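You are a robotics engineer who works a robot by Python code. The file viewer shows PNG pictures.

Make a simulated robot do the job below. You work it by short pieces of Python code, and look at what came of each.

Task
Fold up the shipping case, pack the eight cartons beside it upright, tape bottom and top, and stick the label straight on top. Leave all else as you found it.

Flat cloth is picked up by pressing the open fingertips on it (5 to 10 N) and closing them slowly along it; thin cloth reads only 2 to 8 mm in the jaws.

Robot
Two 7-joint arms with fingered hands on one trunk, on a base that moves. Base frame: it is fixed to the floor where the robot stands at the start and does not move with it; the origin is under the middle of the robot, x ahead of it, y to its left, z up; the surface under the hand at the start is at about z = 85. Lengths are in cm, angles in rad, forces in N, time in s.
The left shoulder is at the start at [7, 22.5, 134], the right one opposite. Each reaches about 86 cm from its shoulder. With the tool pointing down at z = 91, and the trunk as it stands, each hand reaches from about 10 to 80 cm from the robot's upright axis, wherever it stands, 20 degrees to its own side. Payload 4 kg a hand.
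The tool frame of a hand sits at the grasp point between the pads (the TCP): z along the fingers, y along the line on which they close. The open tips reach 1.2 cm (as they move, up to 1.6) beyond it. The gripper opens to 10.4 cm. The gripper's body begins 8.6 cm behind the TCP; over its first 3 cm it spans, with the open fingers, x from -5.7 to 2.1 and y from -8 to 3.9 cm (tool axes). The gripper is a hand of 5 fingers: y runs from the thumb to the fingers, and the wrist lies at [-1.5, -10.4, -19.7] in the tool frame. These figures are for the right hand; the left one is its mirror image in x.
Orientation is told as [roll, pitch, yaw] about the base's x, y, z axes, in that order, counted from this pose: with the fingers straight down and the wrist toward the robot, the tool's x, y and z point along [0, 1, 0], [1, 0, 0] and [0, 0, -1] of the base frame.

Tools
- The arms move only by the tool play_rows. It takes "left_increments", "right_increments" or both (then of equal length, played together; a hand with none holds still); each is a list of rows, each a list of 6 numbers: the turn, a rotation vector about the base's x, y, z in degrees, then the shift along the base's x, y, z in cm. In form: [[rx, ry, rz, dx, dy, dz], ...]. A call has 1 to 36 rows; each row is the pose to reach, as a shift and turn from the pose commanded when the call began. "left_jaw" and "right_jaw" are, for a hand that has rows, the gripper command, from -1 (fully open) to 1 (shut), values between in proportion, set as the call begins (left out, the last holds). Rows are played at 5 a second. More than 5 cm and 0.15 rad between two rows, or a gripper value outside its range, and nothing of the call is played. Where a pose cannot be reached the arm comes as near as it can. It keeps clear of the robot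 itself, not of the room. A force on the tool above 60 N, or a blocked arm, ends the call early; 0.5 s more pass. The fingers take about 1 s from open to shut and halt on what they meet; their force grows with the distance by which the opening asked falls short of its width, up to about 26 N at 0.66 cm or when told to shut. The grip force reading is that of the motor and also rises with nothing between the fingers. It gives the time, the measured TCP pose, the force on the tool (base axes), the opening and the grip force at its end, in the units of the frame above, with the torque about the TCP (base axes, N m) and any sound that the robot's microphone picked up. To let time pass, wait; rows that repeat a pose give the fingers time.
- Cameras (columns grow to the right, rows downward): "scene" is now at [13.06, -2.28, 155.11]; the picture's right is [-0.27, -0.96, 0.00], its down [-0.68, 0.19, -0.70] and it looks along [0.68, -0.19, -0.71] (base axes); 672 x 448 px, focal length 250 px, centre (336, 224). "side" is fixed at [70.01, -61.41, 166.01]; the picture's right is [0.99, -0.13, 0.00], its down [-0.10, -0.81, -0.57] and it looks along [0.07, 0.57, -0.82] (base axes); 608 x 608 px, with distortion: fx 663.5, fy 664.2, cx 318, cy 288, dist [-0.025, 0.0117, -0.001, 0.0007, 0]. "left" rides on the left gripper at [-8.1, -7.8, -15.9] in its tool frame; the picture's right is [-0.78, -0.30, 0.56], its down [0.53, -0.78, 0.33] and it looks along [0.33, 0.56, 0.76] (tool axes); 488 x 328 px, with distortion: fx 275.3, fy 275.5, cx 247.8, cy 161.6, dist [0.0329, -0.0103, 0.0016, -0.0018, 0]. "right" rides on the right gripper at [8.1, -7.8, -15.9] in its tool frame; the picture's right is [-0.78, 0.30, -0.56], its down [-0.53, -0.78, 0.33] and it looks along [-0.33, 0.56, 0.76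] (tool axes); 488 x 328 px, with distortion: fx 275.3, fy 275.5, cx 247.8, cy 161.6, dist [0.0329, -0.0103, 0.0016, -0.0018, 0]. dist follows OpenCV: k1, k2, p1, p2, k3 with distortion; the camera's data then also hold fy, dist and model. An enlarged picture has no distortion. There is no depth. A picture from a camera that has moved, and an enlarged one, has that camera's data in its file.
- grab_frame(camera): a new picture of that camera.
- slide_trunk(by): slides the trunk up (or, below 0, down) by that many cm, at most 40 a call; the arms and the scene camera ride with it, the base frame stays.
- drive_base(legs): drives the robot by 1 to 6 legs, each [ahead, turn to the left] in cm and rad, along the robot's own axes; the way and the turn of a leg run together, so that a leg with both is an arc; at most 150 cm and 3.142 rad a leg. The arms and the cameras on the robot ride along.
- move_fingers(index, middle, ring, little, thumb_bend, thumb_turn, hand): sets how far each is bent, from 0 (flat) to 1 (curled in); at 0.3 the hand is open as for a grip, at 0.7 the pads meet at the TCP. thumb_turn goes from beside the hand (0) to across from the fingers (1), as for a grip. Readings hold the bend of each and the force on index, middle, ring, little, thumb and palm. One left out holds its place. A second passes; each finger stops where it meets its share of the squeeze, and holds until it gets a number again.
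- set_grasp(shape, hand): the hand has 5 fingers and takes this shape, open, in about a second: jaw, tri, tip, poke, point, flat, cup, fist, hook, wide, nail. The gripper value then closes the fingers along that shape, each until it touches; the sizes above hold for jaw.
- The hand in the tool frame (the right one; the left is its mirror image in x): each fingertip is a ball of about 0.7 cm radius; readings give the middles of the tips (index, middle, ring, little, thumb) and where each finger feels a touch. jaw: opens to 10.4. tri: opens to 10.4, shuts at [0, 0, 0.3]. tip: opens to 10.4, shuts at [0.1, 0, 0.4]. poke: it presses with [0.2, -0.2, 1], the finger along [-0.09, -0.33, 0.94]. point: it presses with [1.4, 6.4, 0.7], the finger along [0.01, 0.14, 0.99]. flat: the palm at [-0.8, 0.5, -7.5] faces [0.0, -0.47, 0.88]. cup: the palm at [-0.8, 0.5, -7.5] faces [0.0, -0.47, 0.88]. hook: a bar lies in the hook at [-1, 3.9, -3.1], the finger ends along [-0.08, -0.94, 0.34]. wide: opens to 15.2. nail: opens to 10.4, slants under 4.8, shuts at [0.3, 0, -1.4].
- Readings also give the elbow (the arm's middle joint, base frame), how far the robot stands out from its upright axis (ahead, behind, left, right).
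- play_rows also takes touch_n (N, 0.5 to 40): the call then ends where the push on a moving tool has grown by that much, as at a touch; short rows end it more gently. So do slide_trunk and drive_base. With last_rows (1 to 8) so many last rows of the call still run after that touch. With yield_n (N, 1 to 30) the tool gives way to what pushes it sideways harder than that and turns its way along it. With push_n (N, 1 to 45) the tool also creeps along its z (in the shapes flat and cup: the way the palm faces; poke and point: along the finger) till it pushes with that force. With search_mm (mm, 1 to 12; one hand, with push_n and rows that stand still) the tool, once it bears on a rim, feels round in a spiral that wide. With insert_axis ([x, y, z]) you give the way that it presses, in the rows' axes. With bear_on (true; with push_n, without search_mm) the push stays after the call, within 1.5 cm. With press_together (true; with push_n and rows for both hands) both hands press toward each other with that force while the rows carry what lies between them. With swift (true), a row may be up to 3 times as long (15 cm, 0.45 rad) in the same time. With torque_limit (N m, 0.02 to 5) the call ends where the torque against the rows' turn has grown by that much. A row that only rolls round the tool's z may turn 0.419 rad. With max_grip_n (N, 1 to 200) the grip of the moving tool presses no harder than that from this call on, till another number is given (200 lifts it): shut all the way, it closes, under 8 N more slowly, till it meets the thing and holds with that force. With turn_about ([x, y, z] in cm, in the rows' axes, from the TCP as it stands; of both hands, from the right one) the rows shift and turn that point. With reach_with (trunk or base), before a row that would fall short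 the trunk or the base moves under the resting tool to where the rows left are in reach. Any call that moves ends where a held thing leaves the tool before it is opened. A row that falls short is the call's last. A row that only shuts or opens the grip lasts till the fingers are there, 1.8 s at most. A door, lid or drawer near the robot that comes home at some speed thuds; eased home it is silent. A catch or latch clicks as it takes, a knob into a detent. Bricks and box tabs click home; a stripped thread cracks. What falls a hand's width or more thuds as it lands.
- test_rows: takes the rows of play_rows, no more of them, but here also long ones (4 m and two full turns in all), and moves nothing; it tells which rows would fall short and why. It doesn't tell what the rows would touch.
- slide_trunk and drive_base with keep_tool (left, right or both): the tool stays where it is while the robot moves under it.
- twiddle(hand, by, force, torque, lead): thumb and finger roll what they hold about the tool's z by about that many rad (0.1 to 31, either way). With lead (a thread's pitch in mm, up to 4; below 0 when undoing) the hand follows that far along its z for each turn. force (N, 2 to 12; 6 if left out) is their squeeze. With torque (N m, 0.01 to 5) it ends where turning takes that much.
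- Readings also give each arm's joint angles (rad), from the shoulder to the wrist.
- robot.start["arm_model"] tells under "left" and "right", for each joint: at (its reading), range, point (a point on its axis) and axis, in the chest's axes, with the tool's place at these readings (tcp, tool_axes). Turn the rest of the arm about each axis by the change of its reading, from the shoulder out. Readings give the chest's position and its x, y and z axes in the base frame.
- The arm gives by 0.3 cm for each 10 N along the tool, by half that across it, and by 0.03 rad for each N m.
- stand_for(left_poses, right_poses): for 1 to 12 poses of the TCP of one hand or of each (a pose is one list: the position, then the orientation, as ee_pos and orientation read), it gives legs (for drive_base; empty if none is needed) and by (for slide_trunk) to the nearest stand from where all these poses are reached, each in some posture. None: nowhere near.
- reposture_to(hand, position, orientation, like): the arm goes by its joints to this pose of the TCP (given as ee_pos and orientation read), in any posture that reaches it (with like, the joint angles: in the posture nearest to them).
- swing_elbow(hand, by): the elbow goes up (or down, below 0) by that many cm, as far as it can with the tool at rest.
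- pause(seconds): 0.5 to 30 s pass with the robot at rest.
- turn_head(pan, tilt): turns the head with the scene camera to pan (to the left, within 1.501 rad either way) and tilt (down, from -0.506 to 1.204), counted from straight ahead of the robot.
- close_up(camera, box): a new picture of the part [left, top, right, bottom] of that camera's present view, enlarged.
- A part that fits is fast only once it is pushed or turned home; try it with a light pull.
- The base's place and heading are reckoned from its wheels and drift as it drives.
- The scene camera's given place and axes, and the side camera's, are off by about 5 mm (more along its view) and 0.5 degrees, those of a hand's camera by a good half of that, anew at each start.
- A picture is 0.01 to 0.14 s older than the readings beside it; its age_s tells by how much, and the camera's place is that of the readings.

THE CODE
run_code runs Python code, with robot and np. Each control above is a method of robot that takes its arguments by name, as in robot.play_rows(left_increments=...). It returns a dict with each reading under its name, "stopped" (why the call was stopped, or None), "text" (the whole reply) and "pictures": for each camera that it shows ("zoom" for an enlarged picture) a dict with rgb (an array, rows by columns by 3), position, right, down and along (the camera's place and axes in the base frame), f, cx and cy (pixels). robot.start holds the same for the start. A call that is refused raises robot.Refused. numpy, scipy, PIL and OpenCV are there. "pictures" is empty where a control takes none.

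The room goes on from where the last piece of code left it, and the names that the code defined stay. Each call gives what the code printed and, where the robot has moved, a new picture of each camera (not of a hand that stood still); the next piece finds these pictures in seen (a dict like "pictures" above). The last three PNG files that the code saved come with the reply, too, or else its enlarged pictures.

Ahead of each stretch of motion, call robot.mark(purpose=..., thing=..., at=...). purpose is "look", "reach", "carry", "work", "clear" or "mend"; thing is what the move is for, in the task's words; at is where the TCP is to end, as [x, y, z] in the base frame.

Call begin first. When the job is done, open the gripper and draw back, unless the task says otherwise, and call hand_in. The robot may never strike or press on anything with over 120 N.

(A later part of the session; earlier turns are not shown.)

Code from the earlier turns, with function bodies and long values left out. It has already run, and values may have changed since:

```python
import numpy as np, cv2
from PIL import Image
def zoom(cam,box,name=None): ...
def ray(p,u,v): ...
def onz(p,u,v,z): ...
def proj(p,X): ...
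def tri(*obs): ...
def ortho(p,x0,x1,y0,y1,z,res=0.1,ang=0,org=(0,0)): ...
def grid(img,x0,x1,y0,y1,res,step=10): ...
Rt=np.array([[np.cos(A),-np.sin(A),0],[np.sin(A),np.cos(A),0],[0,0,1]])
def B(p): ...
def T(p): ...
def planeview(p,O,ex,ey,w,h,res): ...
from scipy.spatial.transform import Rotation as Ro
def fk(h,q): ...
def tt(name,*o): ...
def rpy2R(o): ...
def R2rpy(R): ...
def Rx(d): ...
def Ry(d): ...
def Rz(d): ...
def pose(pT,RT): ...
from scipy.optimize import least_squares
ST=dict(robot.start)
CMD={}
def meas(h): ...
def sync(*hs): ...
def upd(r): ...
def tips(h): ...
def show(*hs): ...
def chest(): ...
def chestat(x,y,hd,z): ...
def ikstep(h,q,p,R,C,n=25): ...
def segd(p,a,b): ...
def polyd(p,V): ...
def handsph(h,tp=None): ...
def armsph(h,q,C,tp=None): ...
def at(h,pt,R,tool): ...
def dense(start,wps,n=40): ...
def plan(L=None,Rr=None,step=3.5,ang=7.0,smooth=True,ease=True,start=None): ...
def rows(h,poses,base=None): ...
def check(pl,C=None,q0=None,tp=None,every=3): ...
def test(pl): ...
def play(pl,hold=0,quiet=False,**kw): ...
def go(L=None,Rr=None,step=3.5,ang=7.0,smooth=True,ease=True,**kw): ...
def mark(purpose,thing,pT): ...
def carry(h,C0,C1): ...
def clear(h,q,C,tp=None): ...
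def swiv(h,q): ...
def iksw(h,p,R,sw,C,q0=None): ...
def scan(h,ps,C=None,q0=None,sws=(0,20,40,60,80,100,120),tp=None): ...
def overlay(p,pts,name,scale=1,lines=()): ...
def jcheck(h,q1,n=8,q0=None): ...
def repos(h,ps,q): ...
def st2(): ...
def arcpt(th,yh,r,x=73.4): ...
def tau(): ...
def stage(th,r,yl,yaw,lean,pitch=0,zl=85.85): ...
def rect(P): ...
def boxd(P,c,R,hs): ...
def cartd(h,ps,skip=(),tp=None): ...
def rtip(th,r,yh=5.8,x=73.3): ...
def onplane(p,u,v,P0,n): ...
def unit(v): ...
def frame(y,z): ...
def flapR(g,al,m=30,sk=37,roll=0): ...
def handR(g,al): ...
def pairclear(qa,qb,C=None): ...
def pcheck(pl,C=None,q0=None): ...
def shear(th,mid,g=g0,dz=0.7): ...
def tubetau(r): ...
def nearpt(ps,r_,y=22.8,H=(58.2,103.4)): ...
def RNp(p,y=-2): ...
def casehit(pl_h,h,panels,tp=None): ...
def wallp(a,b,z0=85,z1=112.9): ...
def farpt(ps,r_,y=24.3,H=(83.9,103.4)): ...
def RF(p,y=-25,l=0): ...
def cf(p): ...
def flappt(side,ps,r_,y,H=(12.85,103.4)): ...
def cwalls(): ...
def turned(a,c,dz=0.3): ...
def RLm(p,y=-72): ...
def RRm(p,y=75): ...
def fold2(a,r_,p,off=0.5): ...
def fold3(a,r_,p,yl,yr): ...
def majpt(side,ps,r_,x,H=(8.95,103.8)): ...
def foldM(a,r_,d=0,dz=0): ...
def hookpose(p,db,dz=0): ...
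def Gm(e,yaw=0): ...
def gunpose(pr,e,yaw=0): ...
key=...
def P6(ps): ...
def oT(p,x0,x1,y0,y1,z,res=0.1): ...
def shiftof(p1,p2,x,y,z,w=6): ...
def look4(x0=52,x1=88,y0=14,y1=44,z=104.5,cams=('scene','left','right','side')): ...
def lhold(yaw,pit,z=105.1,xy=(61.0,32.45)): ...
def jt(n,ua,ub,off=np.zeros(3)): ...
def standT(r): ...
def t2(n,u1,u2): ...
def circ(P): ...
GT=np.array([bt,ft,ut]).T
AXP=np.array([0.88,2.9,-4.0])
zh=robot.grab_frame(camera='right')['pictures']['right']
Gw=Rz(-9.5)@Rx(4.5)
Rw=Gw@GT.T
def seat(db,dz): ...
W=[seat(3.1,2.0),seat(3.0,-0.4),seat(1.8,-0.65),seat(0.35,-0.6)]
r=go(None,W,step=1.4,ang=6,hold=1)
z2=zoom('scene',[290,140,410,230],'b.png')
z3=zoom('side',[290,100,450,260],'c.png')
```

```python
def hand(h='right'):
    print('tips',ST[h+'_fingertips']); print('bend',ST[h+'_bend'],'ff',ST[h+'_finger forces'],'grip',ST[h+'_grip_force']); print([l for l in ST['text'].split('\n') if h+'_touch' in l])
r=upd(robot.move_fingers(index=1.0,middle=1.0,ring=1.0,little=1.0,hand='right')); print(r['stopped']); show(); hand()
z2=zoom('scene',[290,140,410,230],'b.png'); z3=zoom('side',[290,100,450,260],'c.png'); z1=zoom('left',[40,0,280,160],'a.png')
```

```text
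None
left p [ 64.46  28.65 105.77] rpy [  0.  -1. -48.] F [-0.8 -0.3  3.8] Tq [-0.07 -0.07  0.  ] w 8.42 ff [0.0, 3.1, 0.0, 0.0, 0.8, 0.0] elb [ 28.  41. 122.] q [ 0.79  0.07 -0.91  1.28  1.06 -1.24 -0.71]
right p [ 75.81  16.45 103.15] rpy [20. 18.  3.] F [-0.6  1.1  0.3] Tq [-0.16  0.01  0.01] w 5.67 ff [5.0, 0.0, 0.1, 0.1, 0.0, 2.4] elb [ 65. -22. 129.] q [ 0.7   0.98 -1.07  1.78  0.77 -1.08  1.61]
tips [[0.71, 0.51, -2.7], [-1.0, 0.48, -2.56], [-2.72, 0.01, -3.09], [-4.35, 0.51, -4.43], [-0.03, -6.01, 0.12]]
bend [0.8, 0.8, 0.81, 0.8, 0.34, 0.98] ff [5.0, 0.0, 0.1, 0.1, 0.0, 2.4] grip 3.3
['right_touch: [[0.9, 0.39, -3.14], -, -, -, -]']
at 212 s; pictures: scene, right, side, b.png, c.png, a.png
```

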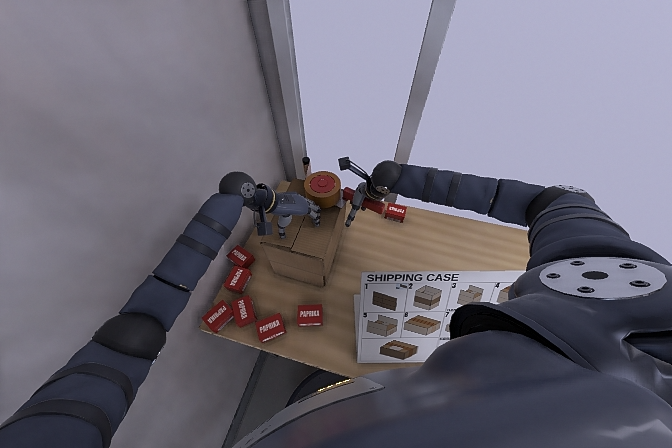

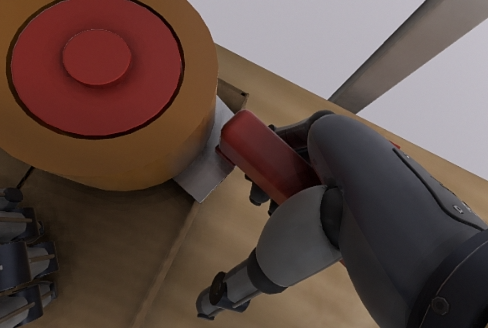

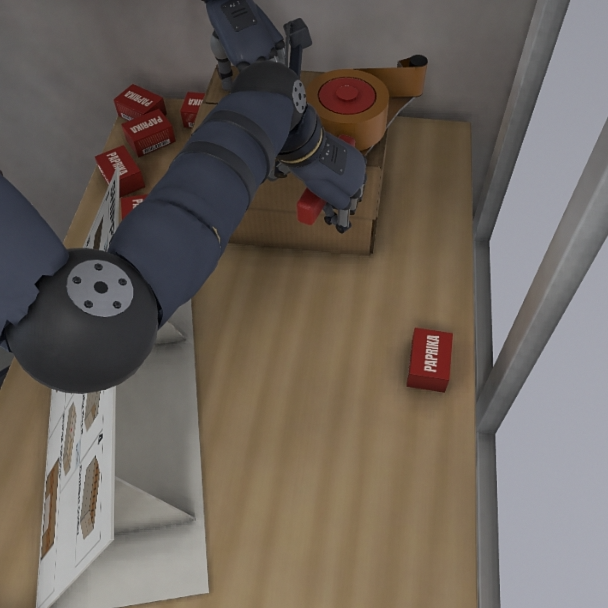

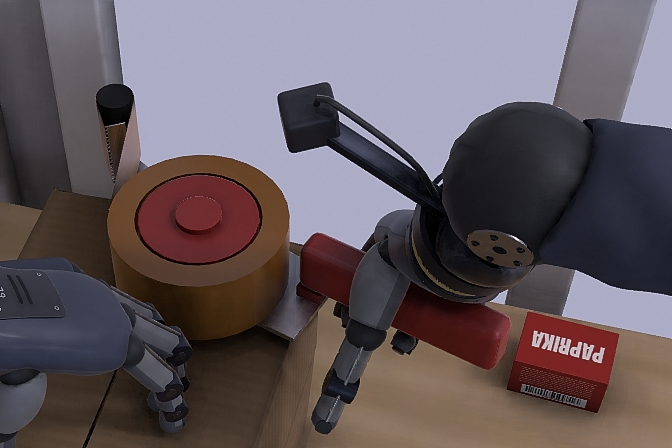

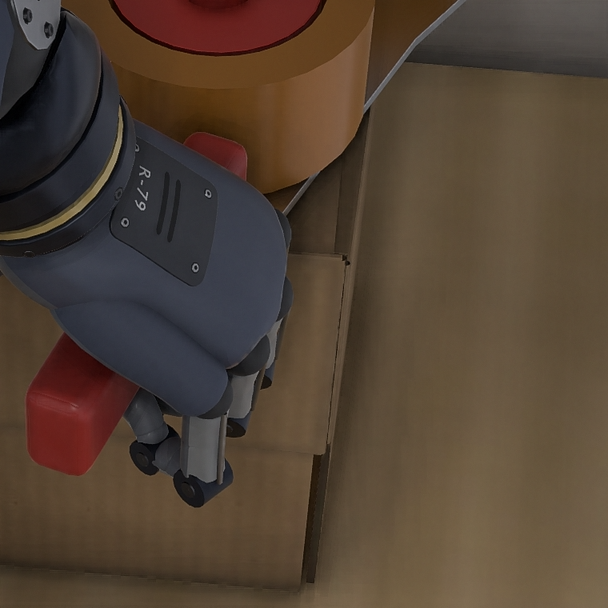

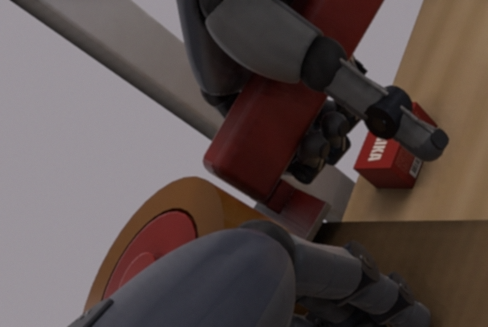

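```python
zh=robot.grab_frame(camera='right')['pictures']['right']
Image.fromarray(cv2.resize(zh['rgb'],None,fx=2.2,fy=2.2,interpolation=cv2.INTER_CUBIC)).save('a.png')
pr,Rr_=meas('right')
def tl(X): return (Rr_.T@(np.array(X)-pr)).round(2)
bias=np.array([0,0,0.35])
for n,o in {'rear top near':((z2,507,321),(z3,31,399)),'rear bottom near':((z2,488,367),(z3,33,458)),'front top near':((z2,304,246),(z3,190,136)),'knob':((z2,199,213),(zh,97,54))}.items():
    X=tt(n,*o); print('   tool',tl(X-bias))
print(tips('right').round(2))
```

```text
rear top near [ 74.98   7.08 110.76] [0.41, 0.41]
   tool [-6.6  -3.51 -9.24]
rear bottom near [ 74.72   7.67 107.11] [0.18, 0.18]
   tool [-7.22 -2.59 -5.7 ]
front top near [ 78.37  19.49 110.01] [0.27, 0.27]
   tool [ 5.1   0.54 -5.65]
knob [ 78.54  25.98 111.11] [0.08, 0.08]
   tool [11.6   0.66 -4.61]
[[ 77.18  16.28 105.63]
 [ 77.01  14.71 104.97]
 [ 76.63  12.89 105.05]
 [ 77.43  10.94 105.57]
 [ 70.07  16.17 104.91]]
at 212 s; pictures: a.png
```

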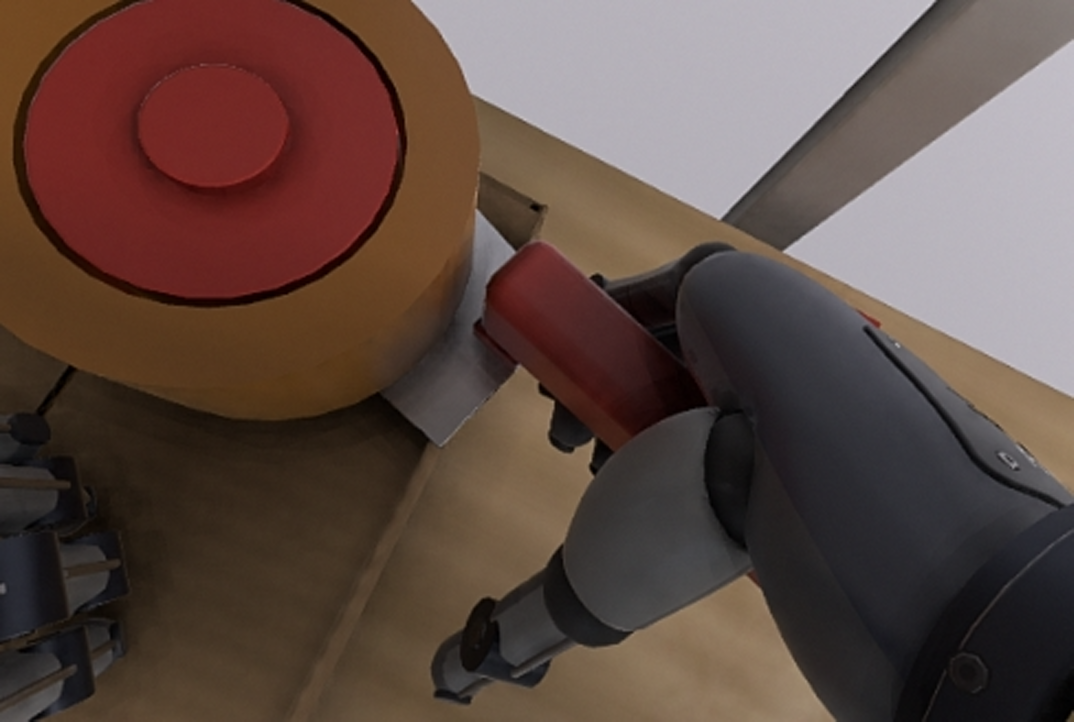

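```python
ft=unit(np.array([0.907,0.314,0.279])); uw=Rr_.T@np.array([0,0,1.]); ut=unit(uw-ft*(uw@ft)); bt=np.cross(ft,ut)
GT0=np.array([bt,ft,ut]).T; AX0=np.array([0.5,0.4,-5.2]); print(GT0.round(2)); print('wrist in gun frame',(GT0.T@(np.array([-1.5,-10.4,-19.7])-AX0)).round(1))
def gunpose2(pr,e,GT,ROLT,yaw=0): return at('right',pr,Gm(e,yaw)@GT.T,ROLT)
for rot in (0,20,40):
    GT1=Ro.from_rotvec(ft*np.radians(rot)).as_matrix()@GT0; RT=AX0+GT1@np.array([3.3,20.5,0])
    print('== rot',rot,'wrist',(GT1.T@(np.array([-1.5,-10.4,-19.7])-AX0)).round(1))
    for adv in (0,7):
        C=chestat(17.9+adv*0.777,3.55+adv*0.629,39,143.8)
        for k in ('far','mid','near'):
            ps=gunpose2(np.array(key[k][0]),key[k][1],GT1,RT); w=ps[0]+ps[1]@np.array([-1.5,-10.4,-19.7])
            o=[]
            for q0 in ([1.0,0.7,-1.2,1.3,-1.1,1.0,0],[1.0,0.7,-1.2,1.3,1.5,-1.0,-1.5]):
                q,e=iksw('right',*ps,90,C,q0); o.append('e%.2f %s'%(e,q.round(1)))
            print(adv,k,'wrist',w.round(0),o,clear('right',q,C))
```

```text
[[-0.19  0.91  0.37]
 [ 0.9   0.31 -0.29]
 [-0.38  0.28 -0.88]]
wrist in gun frame [-3.8 -9.3 15.2]
== rot 0 wrist [-3.8 -9.3 15.2]
0 far wrist [ 87.  14. 130.] ['e0.00 [ 1.3  0.8 -1.5  1.1 -0.6  0.7 -0.1]', 'e0.06 [ 1.2  0.8 -1.3  1.2  2.3 -0.7 -3. ]'] sign 19.3(7) wall 21.3(29) elb [ 69. -12. 135.]
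0 mid wrist [ 63.  14. 135.] ['e0.00 [ 1.3  0.9 -1.6  2.1 -2.3  0.5  1.5]', 'e0.00 [ 1.3  0.9 -1.6  2.1  0.8 -0.5 -1.6]'] sign 19.4(18) wall 21.5(31) elb [ 69. -17. 139.]
0 near wrist [ 36.  14. 121.] ['e0.00 [ 1.2  0.2 -2.2  2.2 -0.3 -1.4 -0.9]', 'e0.00 [ 1.2  0.2 -2.2  2.2 -0.3 -1.4 -0.9]'] sign 7.8(18) wall 21.5(31) elb [ 64.   5. 131.]
7 far wrist [ 87.  14. 130.] ['e0.00 [ 1.2  1.  -1.4  1.5 -0.7  0.6  0.1]', 'e0.01 [ 1.1  1.  -1.4  1.5  2.3 -0.6 -3. ]'] sign 21.1(6) wall 21.4(29) elb [ 74. -14. 136.]
7 mid wrist [ 63.  14. 135.] ['e0.00 [ 1.3  1.  -1.6  2.3 -2.6  0.6  1.8]', 'e0.00 [ 1.3  1.  -1.6  2.3  0.5 -0.6 -1.4]'] sign 19.4(18) wall 21.5(31) elb [ 74. -15. 139.]
7 near wrist [ 36.  14. 121.] ['e0.00 [ 1.2 -0.  -2.4  2.3 -0.3 -1.7 -0.8]', 'e0.00 [ 1.2 -0.  -2.4  2.3 -0.3 -1.7 -0.8]'] sign 7.8(18) wall 21.5(31) elb [ 65.  15. 131.]
== rot 20 wrist [-8.8 -9.3 13. ]
0 far wrist [ 92.  16. 130.] ['e0.00 [ 1.3  0.6 -1.5  0.7 -0.6  1.2 -0.3]', 'e0.20 [ 1.2  0.7 -1.1  1.1  2.1 -1.1 -3. ]'] sign 18.6(6) wall 19.6(31) elb [ 69.  -9. 134.]
0 mid wrist [ 68.  16. 137.] ['e0.00 [ 1.4  0.9 -1.6  1.9 -1.5  0.6  0.6]', 'e0.00 [ 1.4  0.9 -1.6  1.9  1.7 -0.6 -2.5]'] sign 21.2(24) wall 19.0(31) elb [ 70. -15. 140.]
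0 near wrist [ 39.  16. 125.] ['e0.10 [ 1.3  0.3 -2.   2.2 -2.8  1.2  1.8]', 'e0.00 [ 1.3  0.3 -2.1  2.2  0.1 -1.2 -1.2]'] sign 9.5(18) wall 19.0(31) elb [ 66.   3. 133.]
7 far wrist [ 92.  16. 130.] ['e0.00 [ 1.3  0.9 -1.5  1.2 -0.6  1.  -0.2]', 'e0.12 [ 1.   0.8 -1.1  1.4  2.1 -1.1 -3. ]'] sign 19.4(6) wall 19.1(31) elb [ 74. -10. 133.]
7 mid wrist [ 68.  16. 137.] ['e0.00 [ 1.4  1.  -1.6  2.2 -1.7  0.6  0.9]', 'e0.00 [ 1.4  1.  -1.6  2.2  1.4 -0.6 -2.3]'] sign 21.2(24) wall 19.0(31) elb [ 74. -14. 140.]
7 near wrist [ 39.  16. 125.] ['e0.13 [ 1.4 -0.  -2.2  2.3 -2.8  1.4  2.2]', 'e0.00 [ 1.3  0.1 -2.2  2.3  0.  -1.4 -1. ]'] sign 9.5(18) wall 19.0(31) elb [ 69.  12. 133.]
== rot 40 wrist [-12.7  -9.3   9.2]
0 far wrist [ 95.  20. 131.] ['e0.06 [ 1.4  0.3 -1.6  0.1 -0.6  1.7 -0.6]', 'e0.37 [ 1.2  0.6 -1.   1.   1.9 -1.4 -3. ]'] sign 18.6(6) wall 18.7(31) elb [ 69.  -6. 134.]
0 mid wrist [ 71.  20. 139.] ['e0.00 [ 1.5  0.8 -1.6  1.7 -1.1  0.9  0.2]', 'e0.00 [ 1.5  0.8 -1.6  1.7  2.  -0.9 -2.9]'] sign 21.6(24) wall 17.2(31) elb [ 70. -11. 141.]
0 near wrist [ 41.  20. 128.] ['e0.00 [ 1.3  0.3 -1.9  2.2 -2.5  1.1  1.5]', 'e0.00 [ 1.3  0.3 -1.9  2.2  0.6 -1.1 -1.7]'] sign 13.4(18) wall 17.2(31) elb [ 67.   3. 135.]
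7 far wrist [ 95.  20. 131.] ['e0.00 [ 1.3  0.7 -1.5  0.9 -0.7  1.5 -0.4]', 'e0.26 [ 1.1  0.7 -0.9  1.2  2.  -1.4 -3. ]'] sign 19.0(6) wall 17.8(31) elb [ 74.  -6. 132.]
7 mid wrist [ 71.  20. 139.] ['e0.00 [ 1.5  0.9 -1.6  2.  -1.2  0.9  0.4]', 'e0.00 [ 1.5  0.9 -1.6  2.   1.9 -0.9 -2.8]'] sign 21.6(24) wall 17.2(31) elb [ 75. -11. 141.]
7 near wrist [ 41.  20. 128.] ['e0.00 [ 1.3  0.2 -2.   2.3 -2.7  1.2  1.7]', 'e0.00 [ 1.3  0.2 -2.   2.3  0.5 -1.2 -1.4]'] sign 13.4(18) wall 17.2(31) elb [ 70.  11. 135.]
at 212 s; pictures: none, as the robot has not moved
```

```python
r=upd(robot.move_fingers(index=1.0,middle=1.0,ring=1.0,little=1.0,thumb_bend=1.0,hand='right')); print(r['stopped']); show('right'); hand()
r=upd(robot.pause(seconds=1.0)); show(); hand()
z2=zoom('scene',[290,140,410,230],'b.png'); z3=zoom('side',[290,100,450,260],'c.png'); z1=zoom('left',[40,0,280,160],'a.png')
```

```text
None
right p [ 75.72  16.43 103.39] rpy [19. 18.  3.] F [ 0.2 -0.9 -0.9] Tq [-0.23  0.14 -0.11] w 3.55 ff [11.7, 10.1, 9.3, 17.7, 10.7, 31.0] elb [ 65. -21. 129.] q [ 0.7   0.98 -1.07  1.78  0.78 -1.09  1.61]
tips [[0.57, -0.36, -3.66], [-0.89, -0.78, -4.08], [-2.48, -1.13, -4.64], [-4.22, -0.17, -5.33], [0.3, -3.07, 0.7]]
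bend [0.87, 0.9, 0.9, 0.89, 0.34, 1.0] ff [11.7, 10.1, 9.3, 17.7, 10.7, 31.0] grip 45.1
['right_touch: [[1.67, 3.07, -3.05], [-0.83, -0.89, -4.5], [-2.45, -1.19, -5.06], [-3.85, -0.81, -5.54], [0.4, -1.68, -7.51]]']
left p [ 64.42  28.55 105.92] rpy [  0.  -1. -48.] F [-1.5  0.6  5.7] Tq [-0.01 -0.12 -0.02] w 8.25 ff [0.0, 3.8, 0.1, 0.0, 1.5, 0.0] elb [ 28.  41. 122.] q [ 0.79  0.07 -0.91  1.28  1.06 -1.24 -0.71]
right p [ 75.69  16.46 103.43] rpy [19. 18.  3.] F [ 0.7 -0.7 -0.4] Tq [-0.19  0.05  0.  ] w 3.52 ff [11.2, 9.7, 9.2, 17.7, 18.4, 37.4] elb [ 65. -21. 129.] q [ 0.7   0.98 -1.07  1.78  0.78 -1.09  1.61]
tips [[0.57, -0.36, -3.66], [-0.92, -0.87, -4.13], [-2.48, -1.13, -4.64], [-4.22, -0.17, -5.33], [-0.12, -2.96, 0.73]]
bend [0.87, 0.9, 0.9, 0.89, 0.33, 1.0] ff [11.2, 9.7, 9.2, 17.7, 18.4, 37.4] grip 51.8
['right_touch: [[1.79, 3.04, -3.18], [-0.7, -0.88, -4.58], [-2.42, -1.21, -4.96], [-3.75, -0.85, -5.55], [0.37, -1.67, -7.62]]']
at 215 s; pictures: scene, right, side, b.png, c.png, a.png
```

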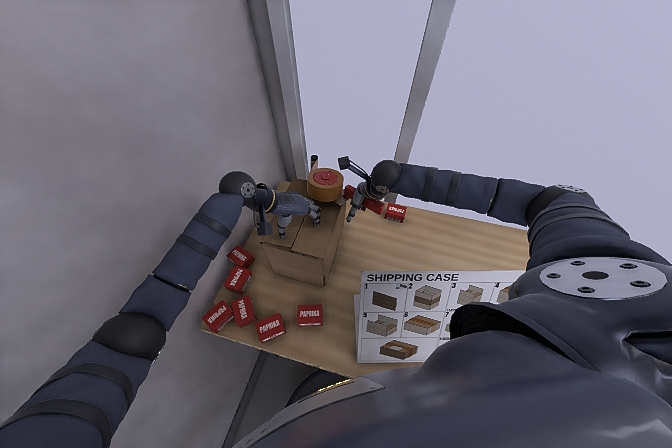

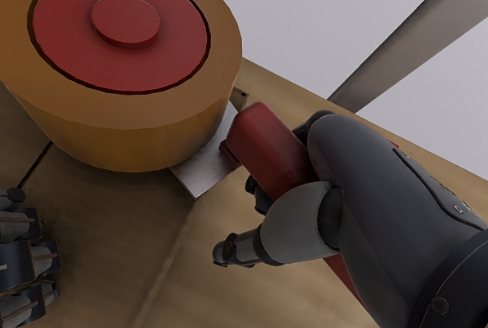

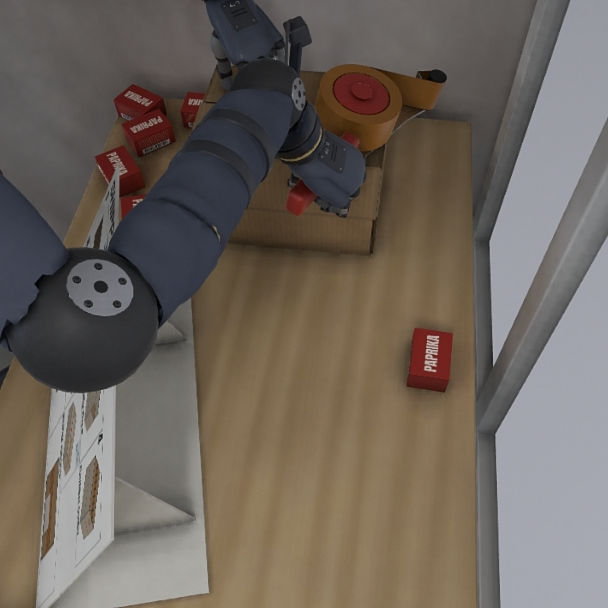

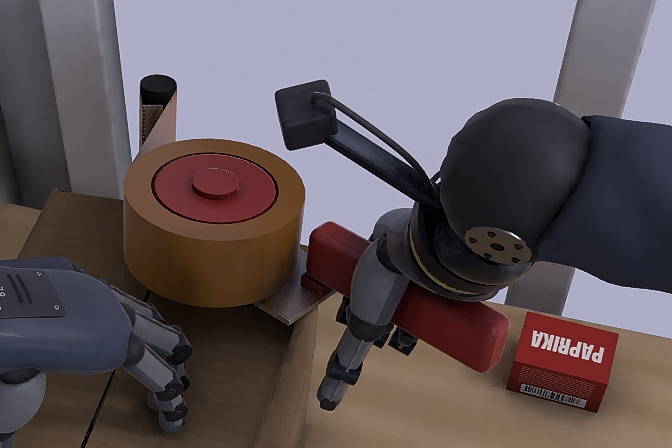

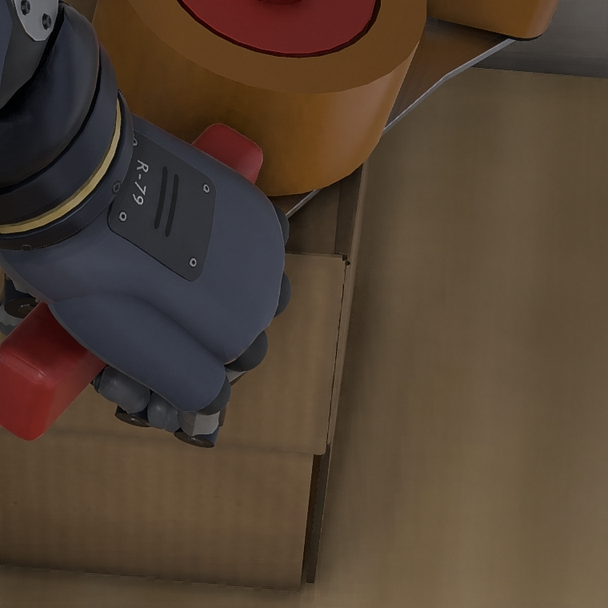

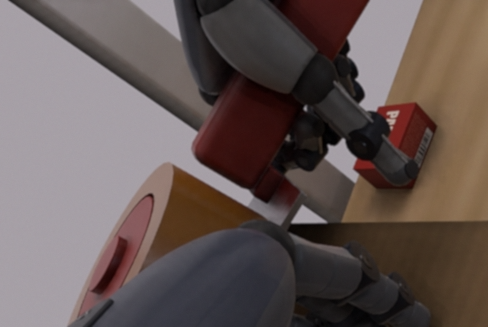

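```python
sync('right'); p,R=CMD['right']; mark('carry','tape gun',p+[1,-2,5])
r=go(None,[(p+[0.3,-0.5,2.5],R),(p+[1,-2,5],R)],step=1.8,hold=2); show('left'); hand()
zh=robot.grab_frame(camera='right')['pictures']['right']
Image.fromarray(cv2.resize(zh['rgb'],None,fx=2.2,fy=2.2,interpolation=cv2.INTER_CUBIC)).save('a.png')
z2=zoom('scene',[290,125,410,215]); z3=zoom('side',[290,30,480,220])
Image.fromarray(cv2.resize(z2['rgb'],None,fx=1.8,fy=1.8,interpolation=cv2.INTER_CUBIC)).save('b.png'); Image.fromarray(cv2.resize(z3['rgb'],None,fx=1.8,fy=1.8,interpolation=cv2.INTER_CUBIC)).save('c.png')
```

```text
["right joints allow a turn about the tool's z of: [2.094, -0.698]"]
right p [ 76.82  14.37 108.44] rpy [20. 18.  3.] F [-0.5  0.4 -4.6] Tq [-0.33  0.2   0.06] w 3.52 ff [12.5, 10.0, 9.2, 17.7, 18.2, 38.4] elb [ 65. -24. 132.] q [ 0.77  1.09 -1.03  1.87  0.9  -1.14  1.57]
left p [ 64.46  28.65 106.04] rpy [  0.  -1. -48.] F [-0.9  0.3  7. ] Tq [ 0.08  0.02 -0.01] w 8.41 ff [0.0, 3.0, 0.0, 0.1, 3.6, 0.0] elb [ 28.  41. 122.] q [ 0.8   0.07 -0.91  1.28  1.06 -1.24 -0.71]
tips [[0.57, -0.36, -3.66], [-0.92, -0.87, -4.13], [-2.48, -1.13, -4.64], [-4.17, -0.33, -5.28], [-0.12, -2.96, 0.73]]
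bend [0.87, 0.9, 0.9, 0.89, 0.33, 1.0] ff [12.5, 10.0, 9.2, 17.7, 18.2, 38.4] grip 52.8
['right_touch: [[1.6, 3.08, -3.16], [-0.82, -0.96, -4.53], [-2.42, -1.21, -4.95], [-3.81, -0.75, -5.49], [0.45, -1.69, -7.63]]']
at 217 s; pictures: scene, right, side, a.png, b.png, c.png
```

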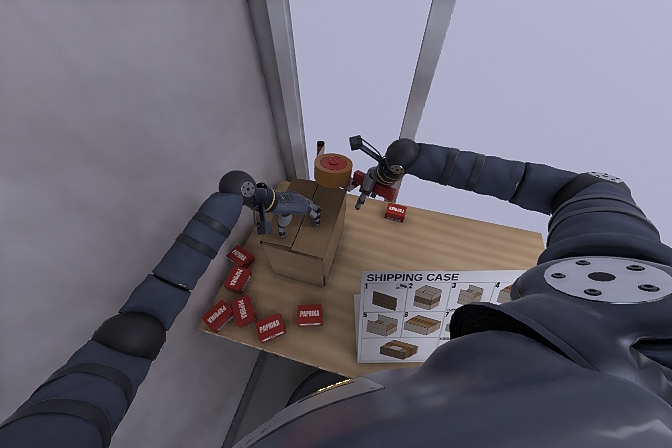

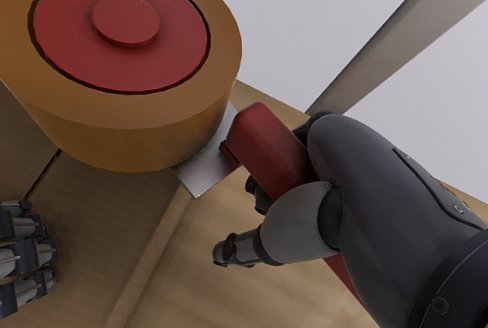

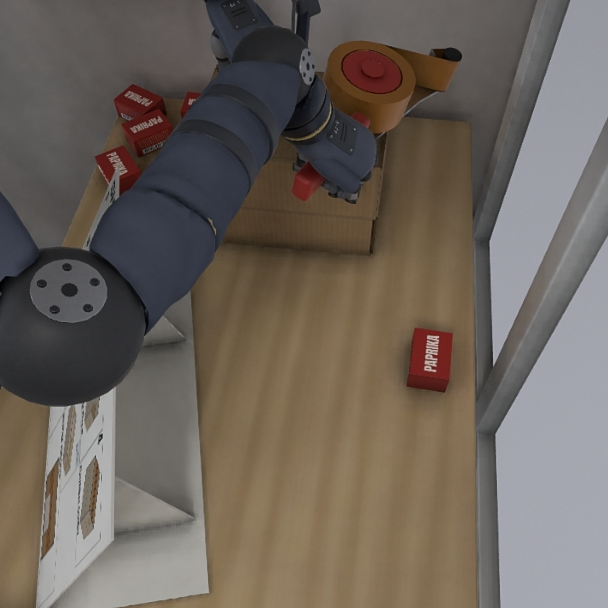

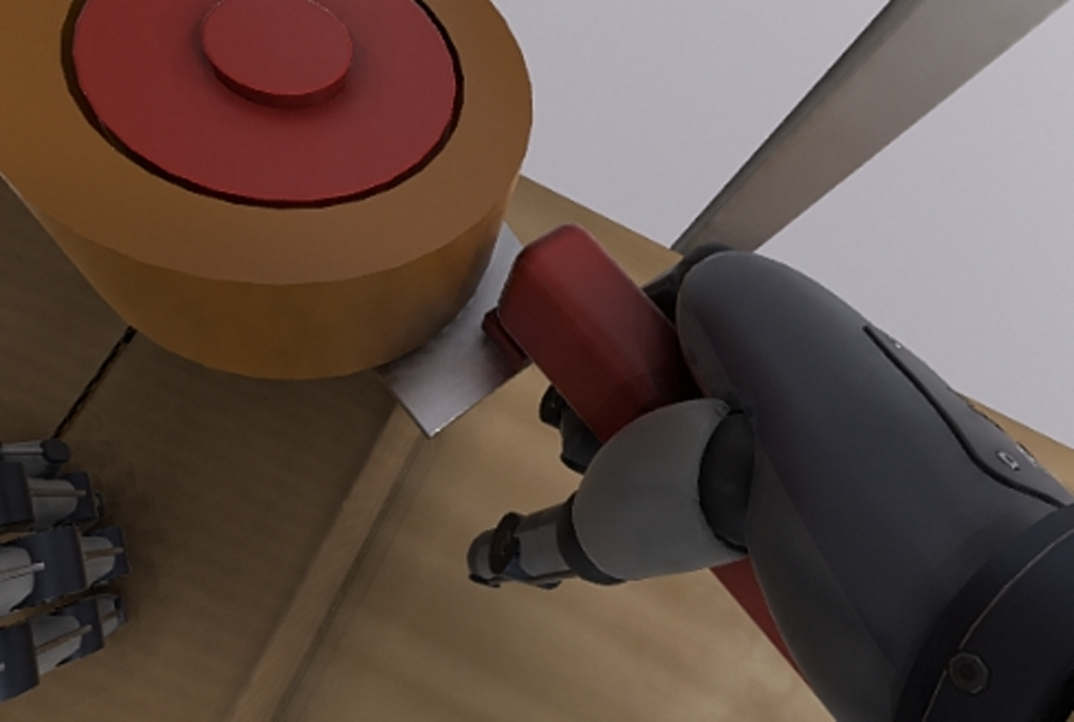

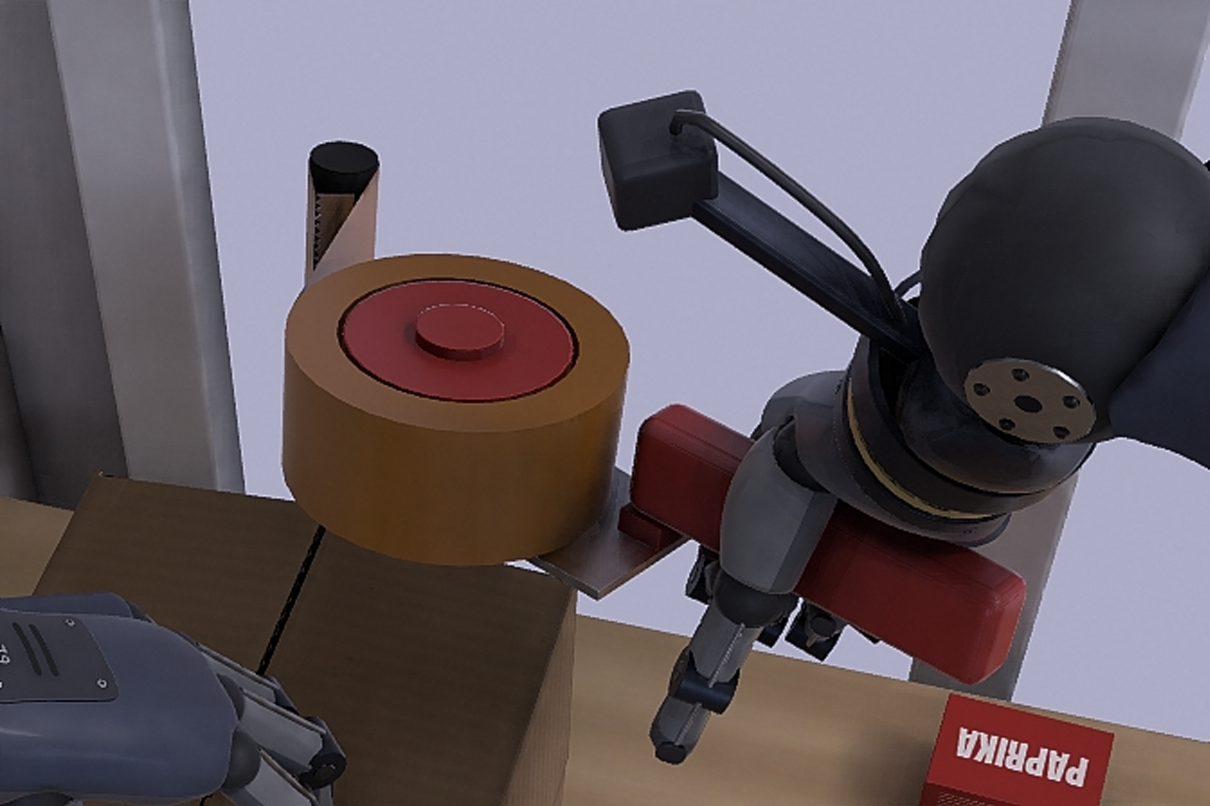

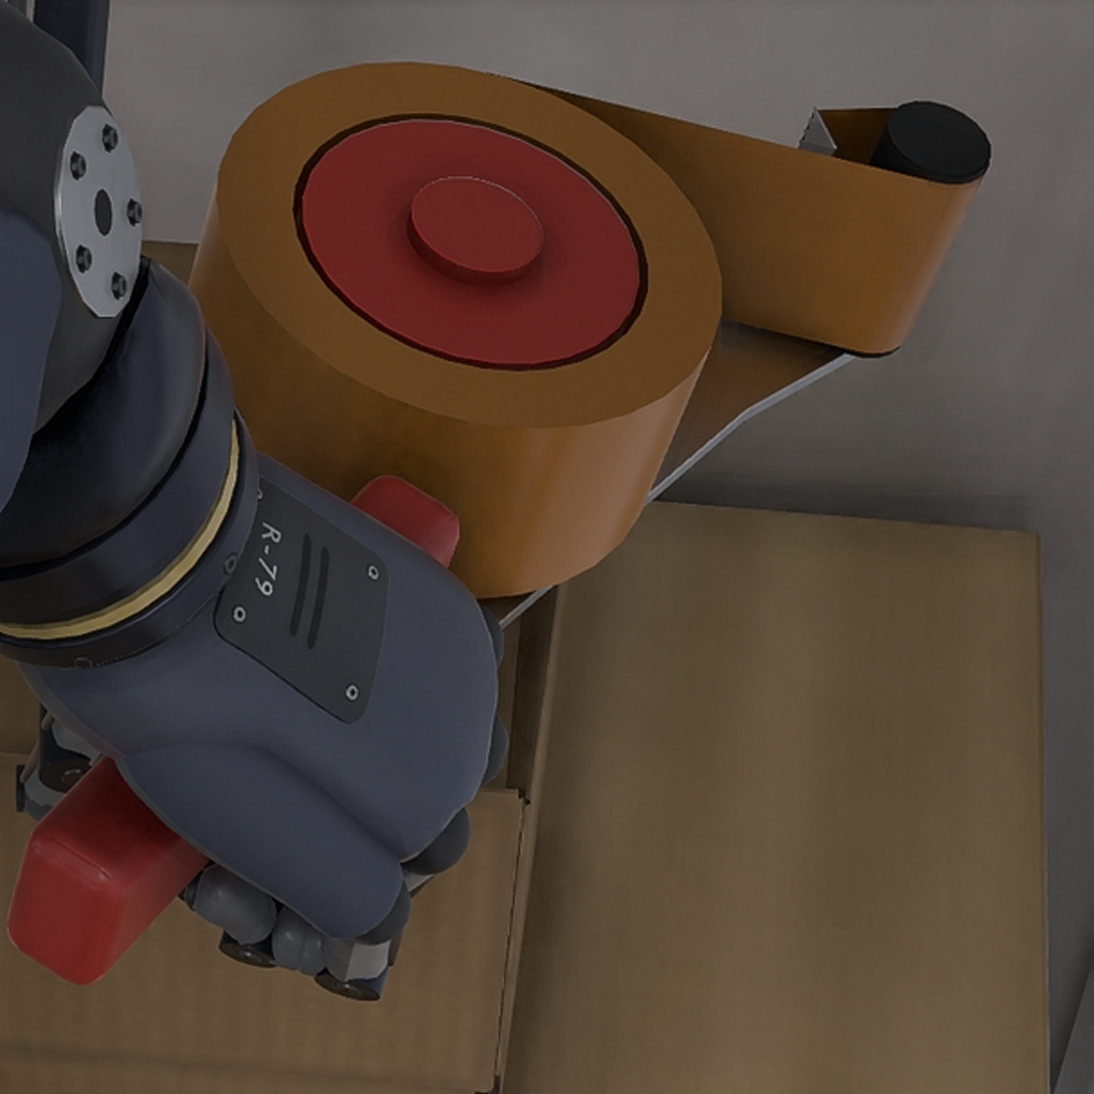

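```python
GP={'knob':(0,0,3.2),'roller':(5.96,10.55,2.6),'plate':(-1.28,-7.5,-2.7),'blade':(3.34,9.42,2.5),'hrear':(1.92,-18.44,1.45)}
def cir(r,u,c=(0,0),n=180): t=np.linspace(0,2*np.pi,n); return np.c_[c[0]+r*np.cos(t),c[1]+r*np.sin(t),np.full(n,u)]
def polydist(uv,pt):
    a=uv[:-1]; d=uv[1:]-a; t=np.clip(((pt-a)*d).sum(1)/(d*d).sum(1),0,1); e=pt-a-d*t[:,None]; i=np.argmin((e*e).sum(1))
    return np.sign(d[i,0]*e[i,1]-d[i,1]*e[i,0])*np.linalg.norm(e[i])
def gunfit(views,p0,G0,sig):
    def f(x):
        G=Ro.from_rotvec(x[3:6]).as_matrix()@G0; p=p0+x[:3]; out=[]
        for i,(pic,sc,pts,circs) in enumerate(views):
            o=x[6+3*i:9+3*i]; out+=list(o/sig[i]*0.1)
            k=np.linalg.norm(T(pic['position'])-p)/pic['f']
            W=lambda P:(np.atleast_2d(P)@G.T+p+o)@Rt.T
            for n,uv in pts.items(): out+=list((proj(pic,W(GP[n]))[0]-(np.array(uv)+0.5)/sc+0.5)*k)
            for (r_,u_),S in circs.items():
                c=proj(pic,W(cir(r_,u_)))
                for uv in S: out.append(polydist(c,(np.array(uv)+0.5)/sc-0.5)*k)
        return np.array(out)
    s=least_squares(f,np.zeros(6+3*len(views))); x=s.x
    print('res',s.fun.round(2)); print('offs',x[6:].reshape(-1,3).round(2))
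    return p0+x[:3],Ro.from_rotvec(x[3:6]).as_matrix()@G0
views=[(zh,2.2,{'plate':(430,435),'knob':(278,42)},{(5.3,2.5):[(533,105),(490,205),(290,285),(130,245),(20,140),(490,10)],(5.3,-2.5):[(290,379),(180,354),(440,335)]}),
 (z2,1.8,{'plate':(599,594),'knob':(460,327),'roller':(344,157),'hrear':(1003,597)},{(5.3,2.5):[(287,332),(440,254),(629,352),(470,432),(340,400),(570,280)],(5.3,-2.5):[(460,565),(340,530)]}),
 (z3,1.8,{'knob':(477,224),'roller':(938,141),'blade':(818,108),'hrear':(30,843)},{(5.3,2.5):[(217,185),(400,62),(722,295),(540,427),(330,360),(600,120)],(5.3,-2.5):[(560,583),(490,597)]})]
pg,Gg=gunfit(views,np.array([80,24,113.]),Rz(-22)@Ry(15),[0.2,0.5,0.5])
pr,Rr_=meas('right'); GT=Rr_.T@Gg; GO=Rr_.T@(pg-pr); ROLT=GO+GT@np.array([5.96,10.55,0])
print(pg.round(2),Gg.round(3)); print('GT',GT.round(3),'GO',GO.round(2),'ROLT',ROLT.round(2)); print('wrist rel roller',(GT.T@(np.array([-1.5,-10.4,-19.7])-ROLT)).round(1))
```

```text
res [ 0.04  0.07 -0.2   0.13 -0.05  0.31 -0.06  0.1  -0.14  0.06 -0.05 -0.39  0.05  0.06  0.19  0.08 -0.02 -0.03  0.19  0.17  0.06  0.1  -0.34  0.01  0.01 -0.33
  0.11  0.1  -0.02 -0.07  0.08  0.15  0.08 -0.15 -0.25 -0.03 -0.1   0.2   0.03 -0.25  0.04 -0.01 -0.12  0.    0.18 -0.19 -0.03  0.05  0.09 -0.01 -0.11  0.07
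 -0.1  -0.18]
offs [[ 0.08  0.14 -0.4 ]
 [-0.08 -0.13  0.96]
 [-0.13 -0.48  0.98]]
[ 81.02  23.49 113.46] [[ 0.88  0.43  0.21]
 [-0.44  0.9  -0.03]
 [-0.2  -0.06  0.98]]
GT [[-0.42  0.86  0.29]
 [ 0.87  0.47 -0.12]
 [-0.24  0.21 -0.95]] GO [10.47  2.84 -2.86] ROLT [16.96 13.05 -2.1 ]
wrist rel roller [ -8.4 -30.6  14. ]
at 217 s; pictures: none, as the robot has not moved
```

```python
def gunfit2(views,p0,G0,sig):
    def f(x):
        G=Ro.from_rotvec(x[3:6]).as_matrix()@G0; p=p0+x[:3]; m=x[6:6+17]; out=list(m[:2]*0.3)+list(m[2:]*0.25)
        gp={n:np.array(GP[n])+m[2+3*j:5+3*j]*([0,0,1] if n=='knob' else 1) for j,n in enumerate(GP)}
        for i,(pic,sc,pts,circs) in enumerate(views):
            o=x[23+3*i:26+3*i]; out+=list(o/sig[i]*0.05)
            k=np.linalg.norm(T(pic['position'])-p)/pic['f']
            W=lambda P:(np.atleast_2d(P)@G.T+p+o)@Rt.T
            for n,uv in pts.items(): out+=list((proj(pic,W(gp[n]))[0]-(np.array(uv)+0.5)/sc+0.5)*k)
            for (r_,u_),S in circs.items():
                c=proj(pic,W(cir(r_+m[0],u_+np.sign(u_)*m[1])))
                for uv in S: out.append(polydist(c,(np.array(uv)+0.5)/sc-0.5)*k)
        return np.array(out)
    s=least_squares(f,np.zeros(23+3*len(views))); x=s.x
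    print('res',s.fun[17:].round(2)); print('model',x[6:8].round(2),x[8:23].reshape(-1,3).round(2)); print('offs',x[23:].reshape(-1,3).round(2))
    return p0+x[:3],Ro.from_rotvec(x[3:6]).as_matrix()@G0,x[6:23]
pg,Gg,mm=gunfit2(views,pg,Gg,[0.2,0.5,0.5])
GT=Rr_.T@Gg; GO=Rr_.T@(pg-pr); RG=np.array([5.96+mm[5],10.55+mm[6],0]); ROLT=GO+GT@RG
print(pg.round(2),Gg.round(3)); print('GT',GT.round(3),'GO',GO.round(2),'ROLT',ROLT.round(2)); print('wrist rel roller',(GT.T@(np.array([-1.5,-10.4,-19.7])-ROLT)).round(1))
```

```text
res [ 0.03  0.06 -0.14  0.02 -0.    0.31  0.11  0.05 -0.1   0.11 -0.04 -0.41 -0.03  0.13  0.24  0.09  0.02  0.01  0.05 -0.01 -0.    0.01 -0.12  0.02  0.05  0.01
  0.05  0.05  0.02  0.02  0.08  0.09  0.1   0.02 -0.13 -0.   -0.05  0.09  0.01 -0.09  0.03 -0.04 -0.   -0.    0.04 -0.04 -0.    0.07  0.03  0.06 -0.03  0.07
 -0.03 -0.06]
model [-0.   -0.09] [[ 0.   -0.   -0.3 ]
 [-0.09 -0.08  0.02]
 [-0.15  0.05 -0.03]
 [ 0.03  0.01 -0.  ]
 [ 0.15 -0.38 -0.06]]
offs [[ 0.13  0.23 -0.55]
 [ 0.16  0.08  0.53]
 [-0.05 -0.52  0.89]]
[ 80.99  23.36 113.76] [[ 0.88  0.43  0.2 ]
 [-0.44  0.9  -0.02]
 [-0.19 -0.07  0.98]]
GT [[-0.43  0.85  0.31]
 [ 0.87  0.48 -0.12]
 [-0.25  0.22 -0.94]] GO [10.45  2.71 -3.17] ROLT [16.84 12.84 -2.36]
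wrist rel roller [ -8.1 -30.5  13.5]
at 217 s; pictures: none, as the robot has not moved
```

```python
def gunlines(p,G):
    W=lambda P:np.atleast_2d(P)@G.T+p
    return [W(cir(5.3,2.41)),W(cir(5.3,-2.41)),W(cir(1.4,2.9)),W(cir(1.2,2.6,RG[:2])),W(cir(1.2,-2.6,RG[:2])),W([(3.37,9.43,2.5),(3.37,9.43,-2.5)]),W([(-1.43,-7.45,-2.73),(-1.43,-4,-2.73)])]
overlay(zh,[], 'a.png',2.2,gunlines(pg+[0.13,0.23,-0.55],Gg)); overlay(z2,[],'b.png',1.8,gunlines(pg+[0.16,0.08,0.53],Gg)); overlay(z3,[],'c.png',1.8,gunlines(pg+[-0.05,-0.52,0.89],Gg))
```

```text
at 217 s; pictures: a.png, b.png, c.png
```

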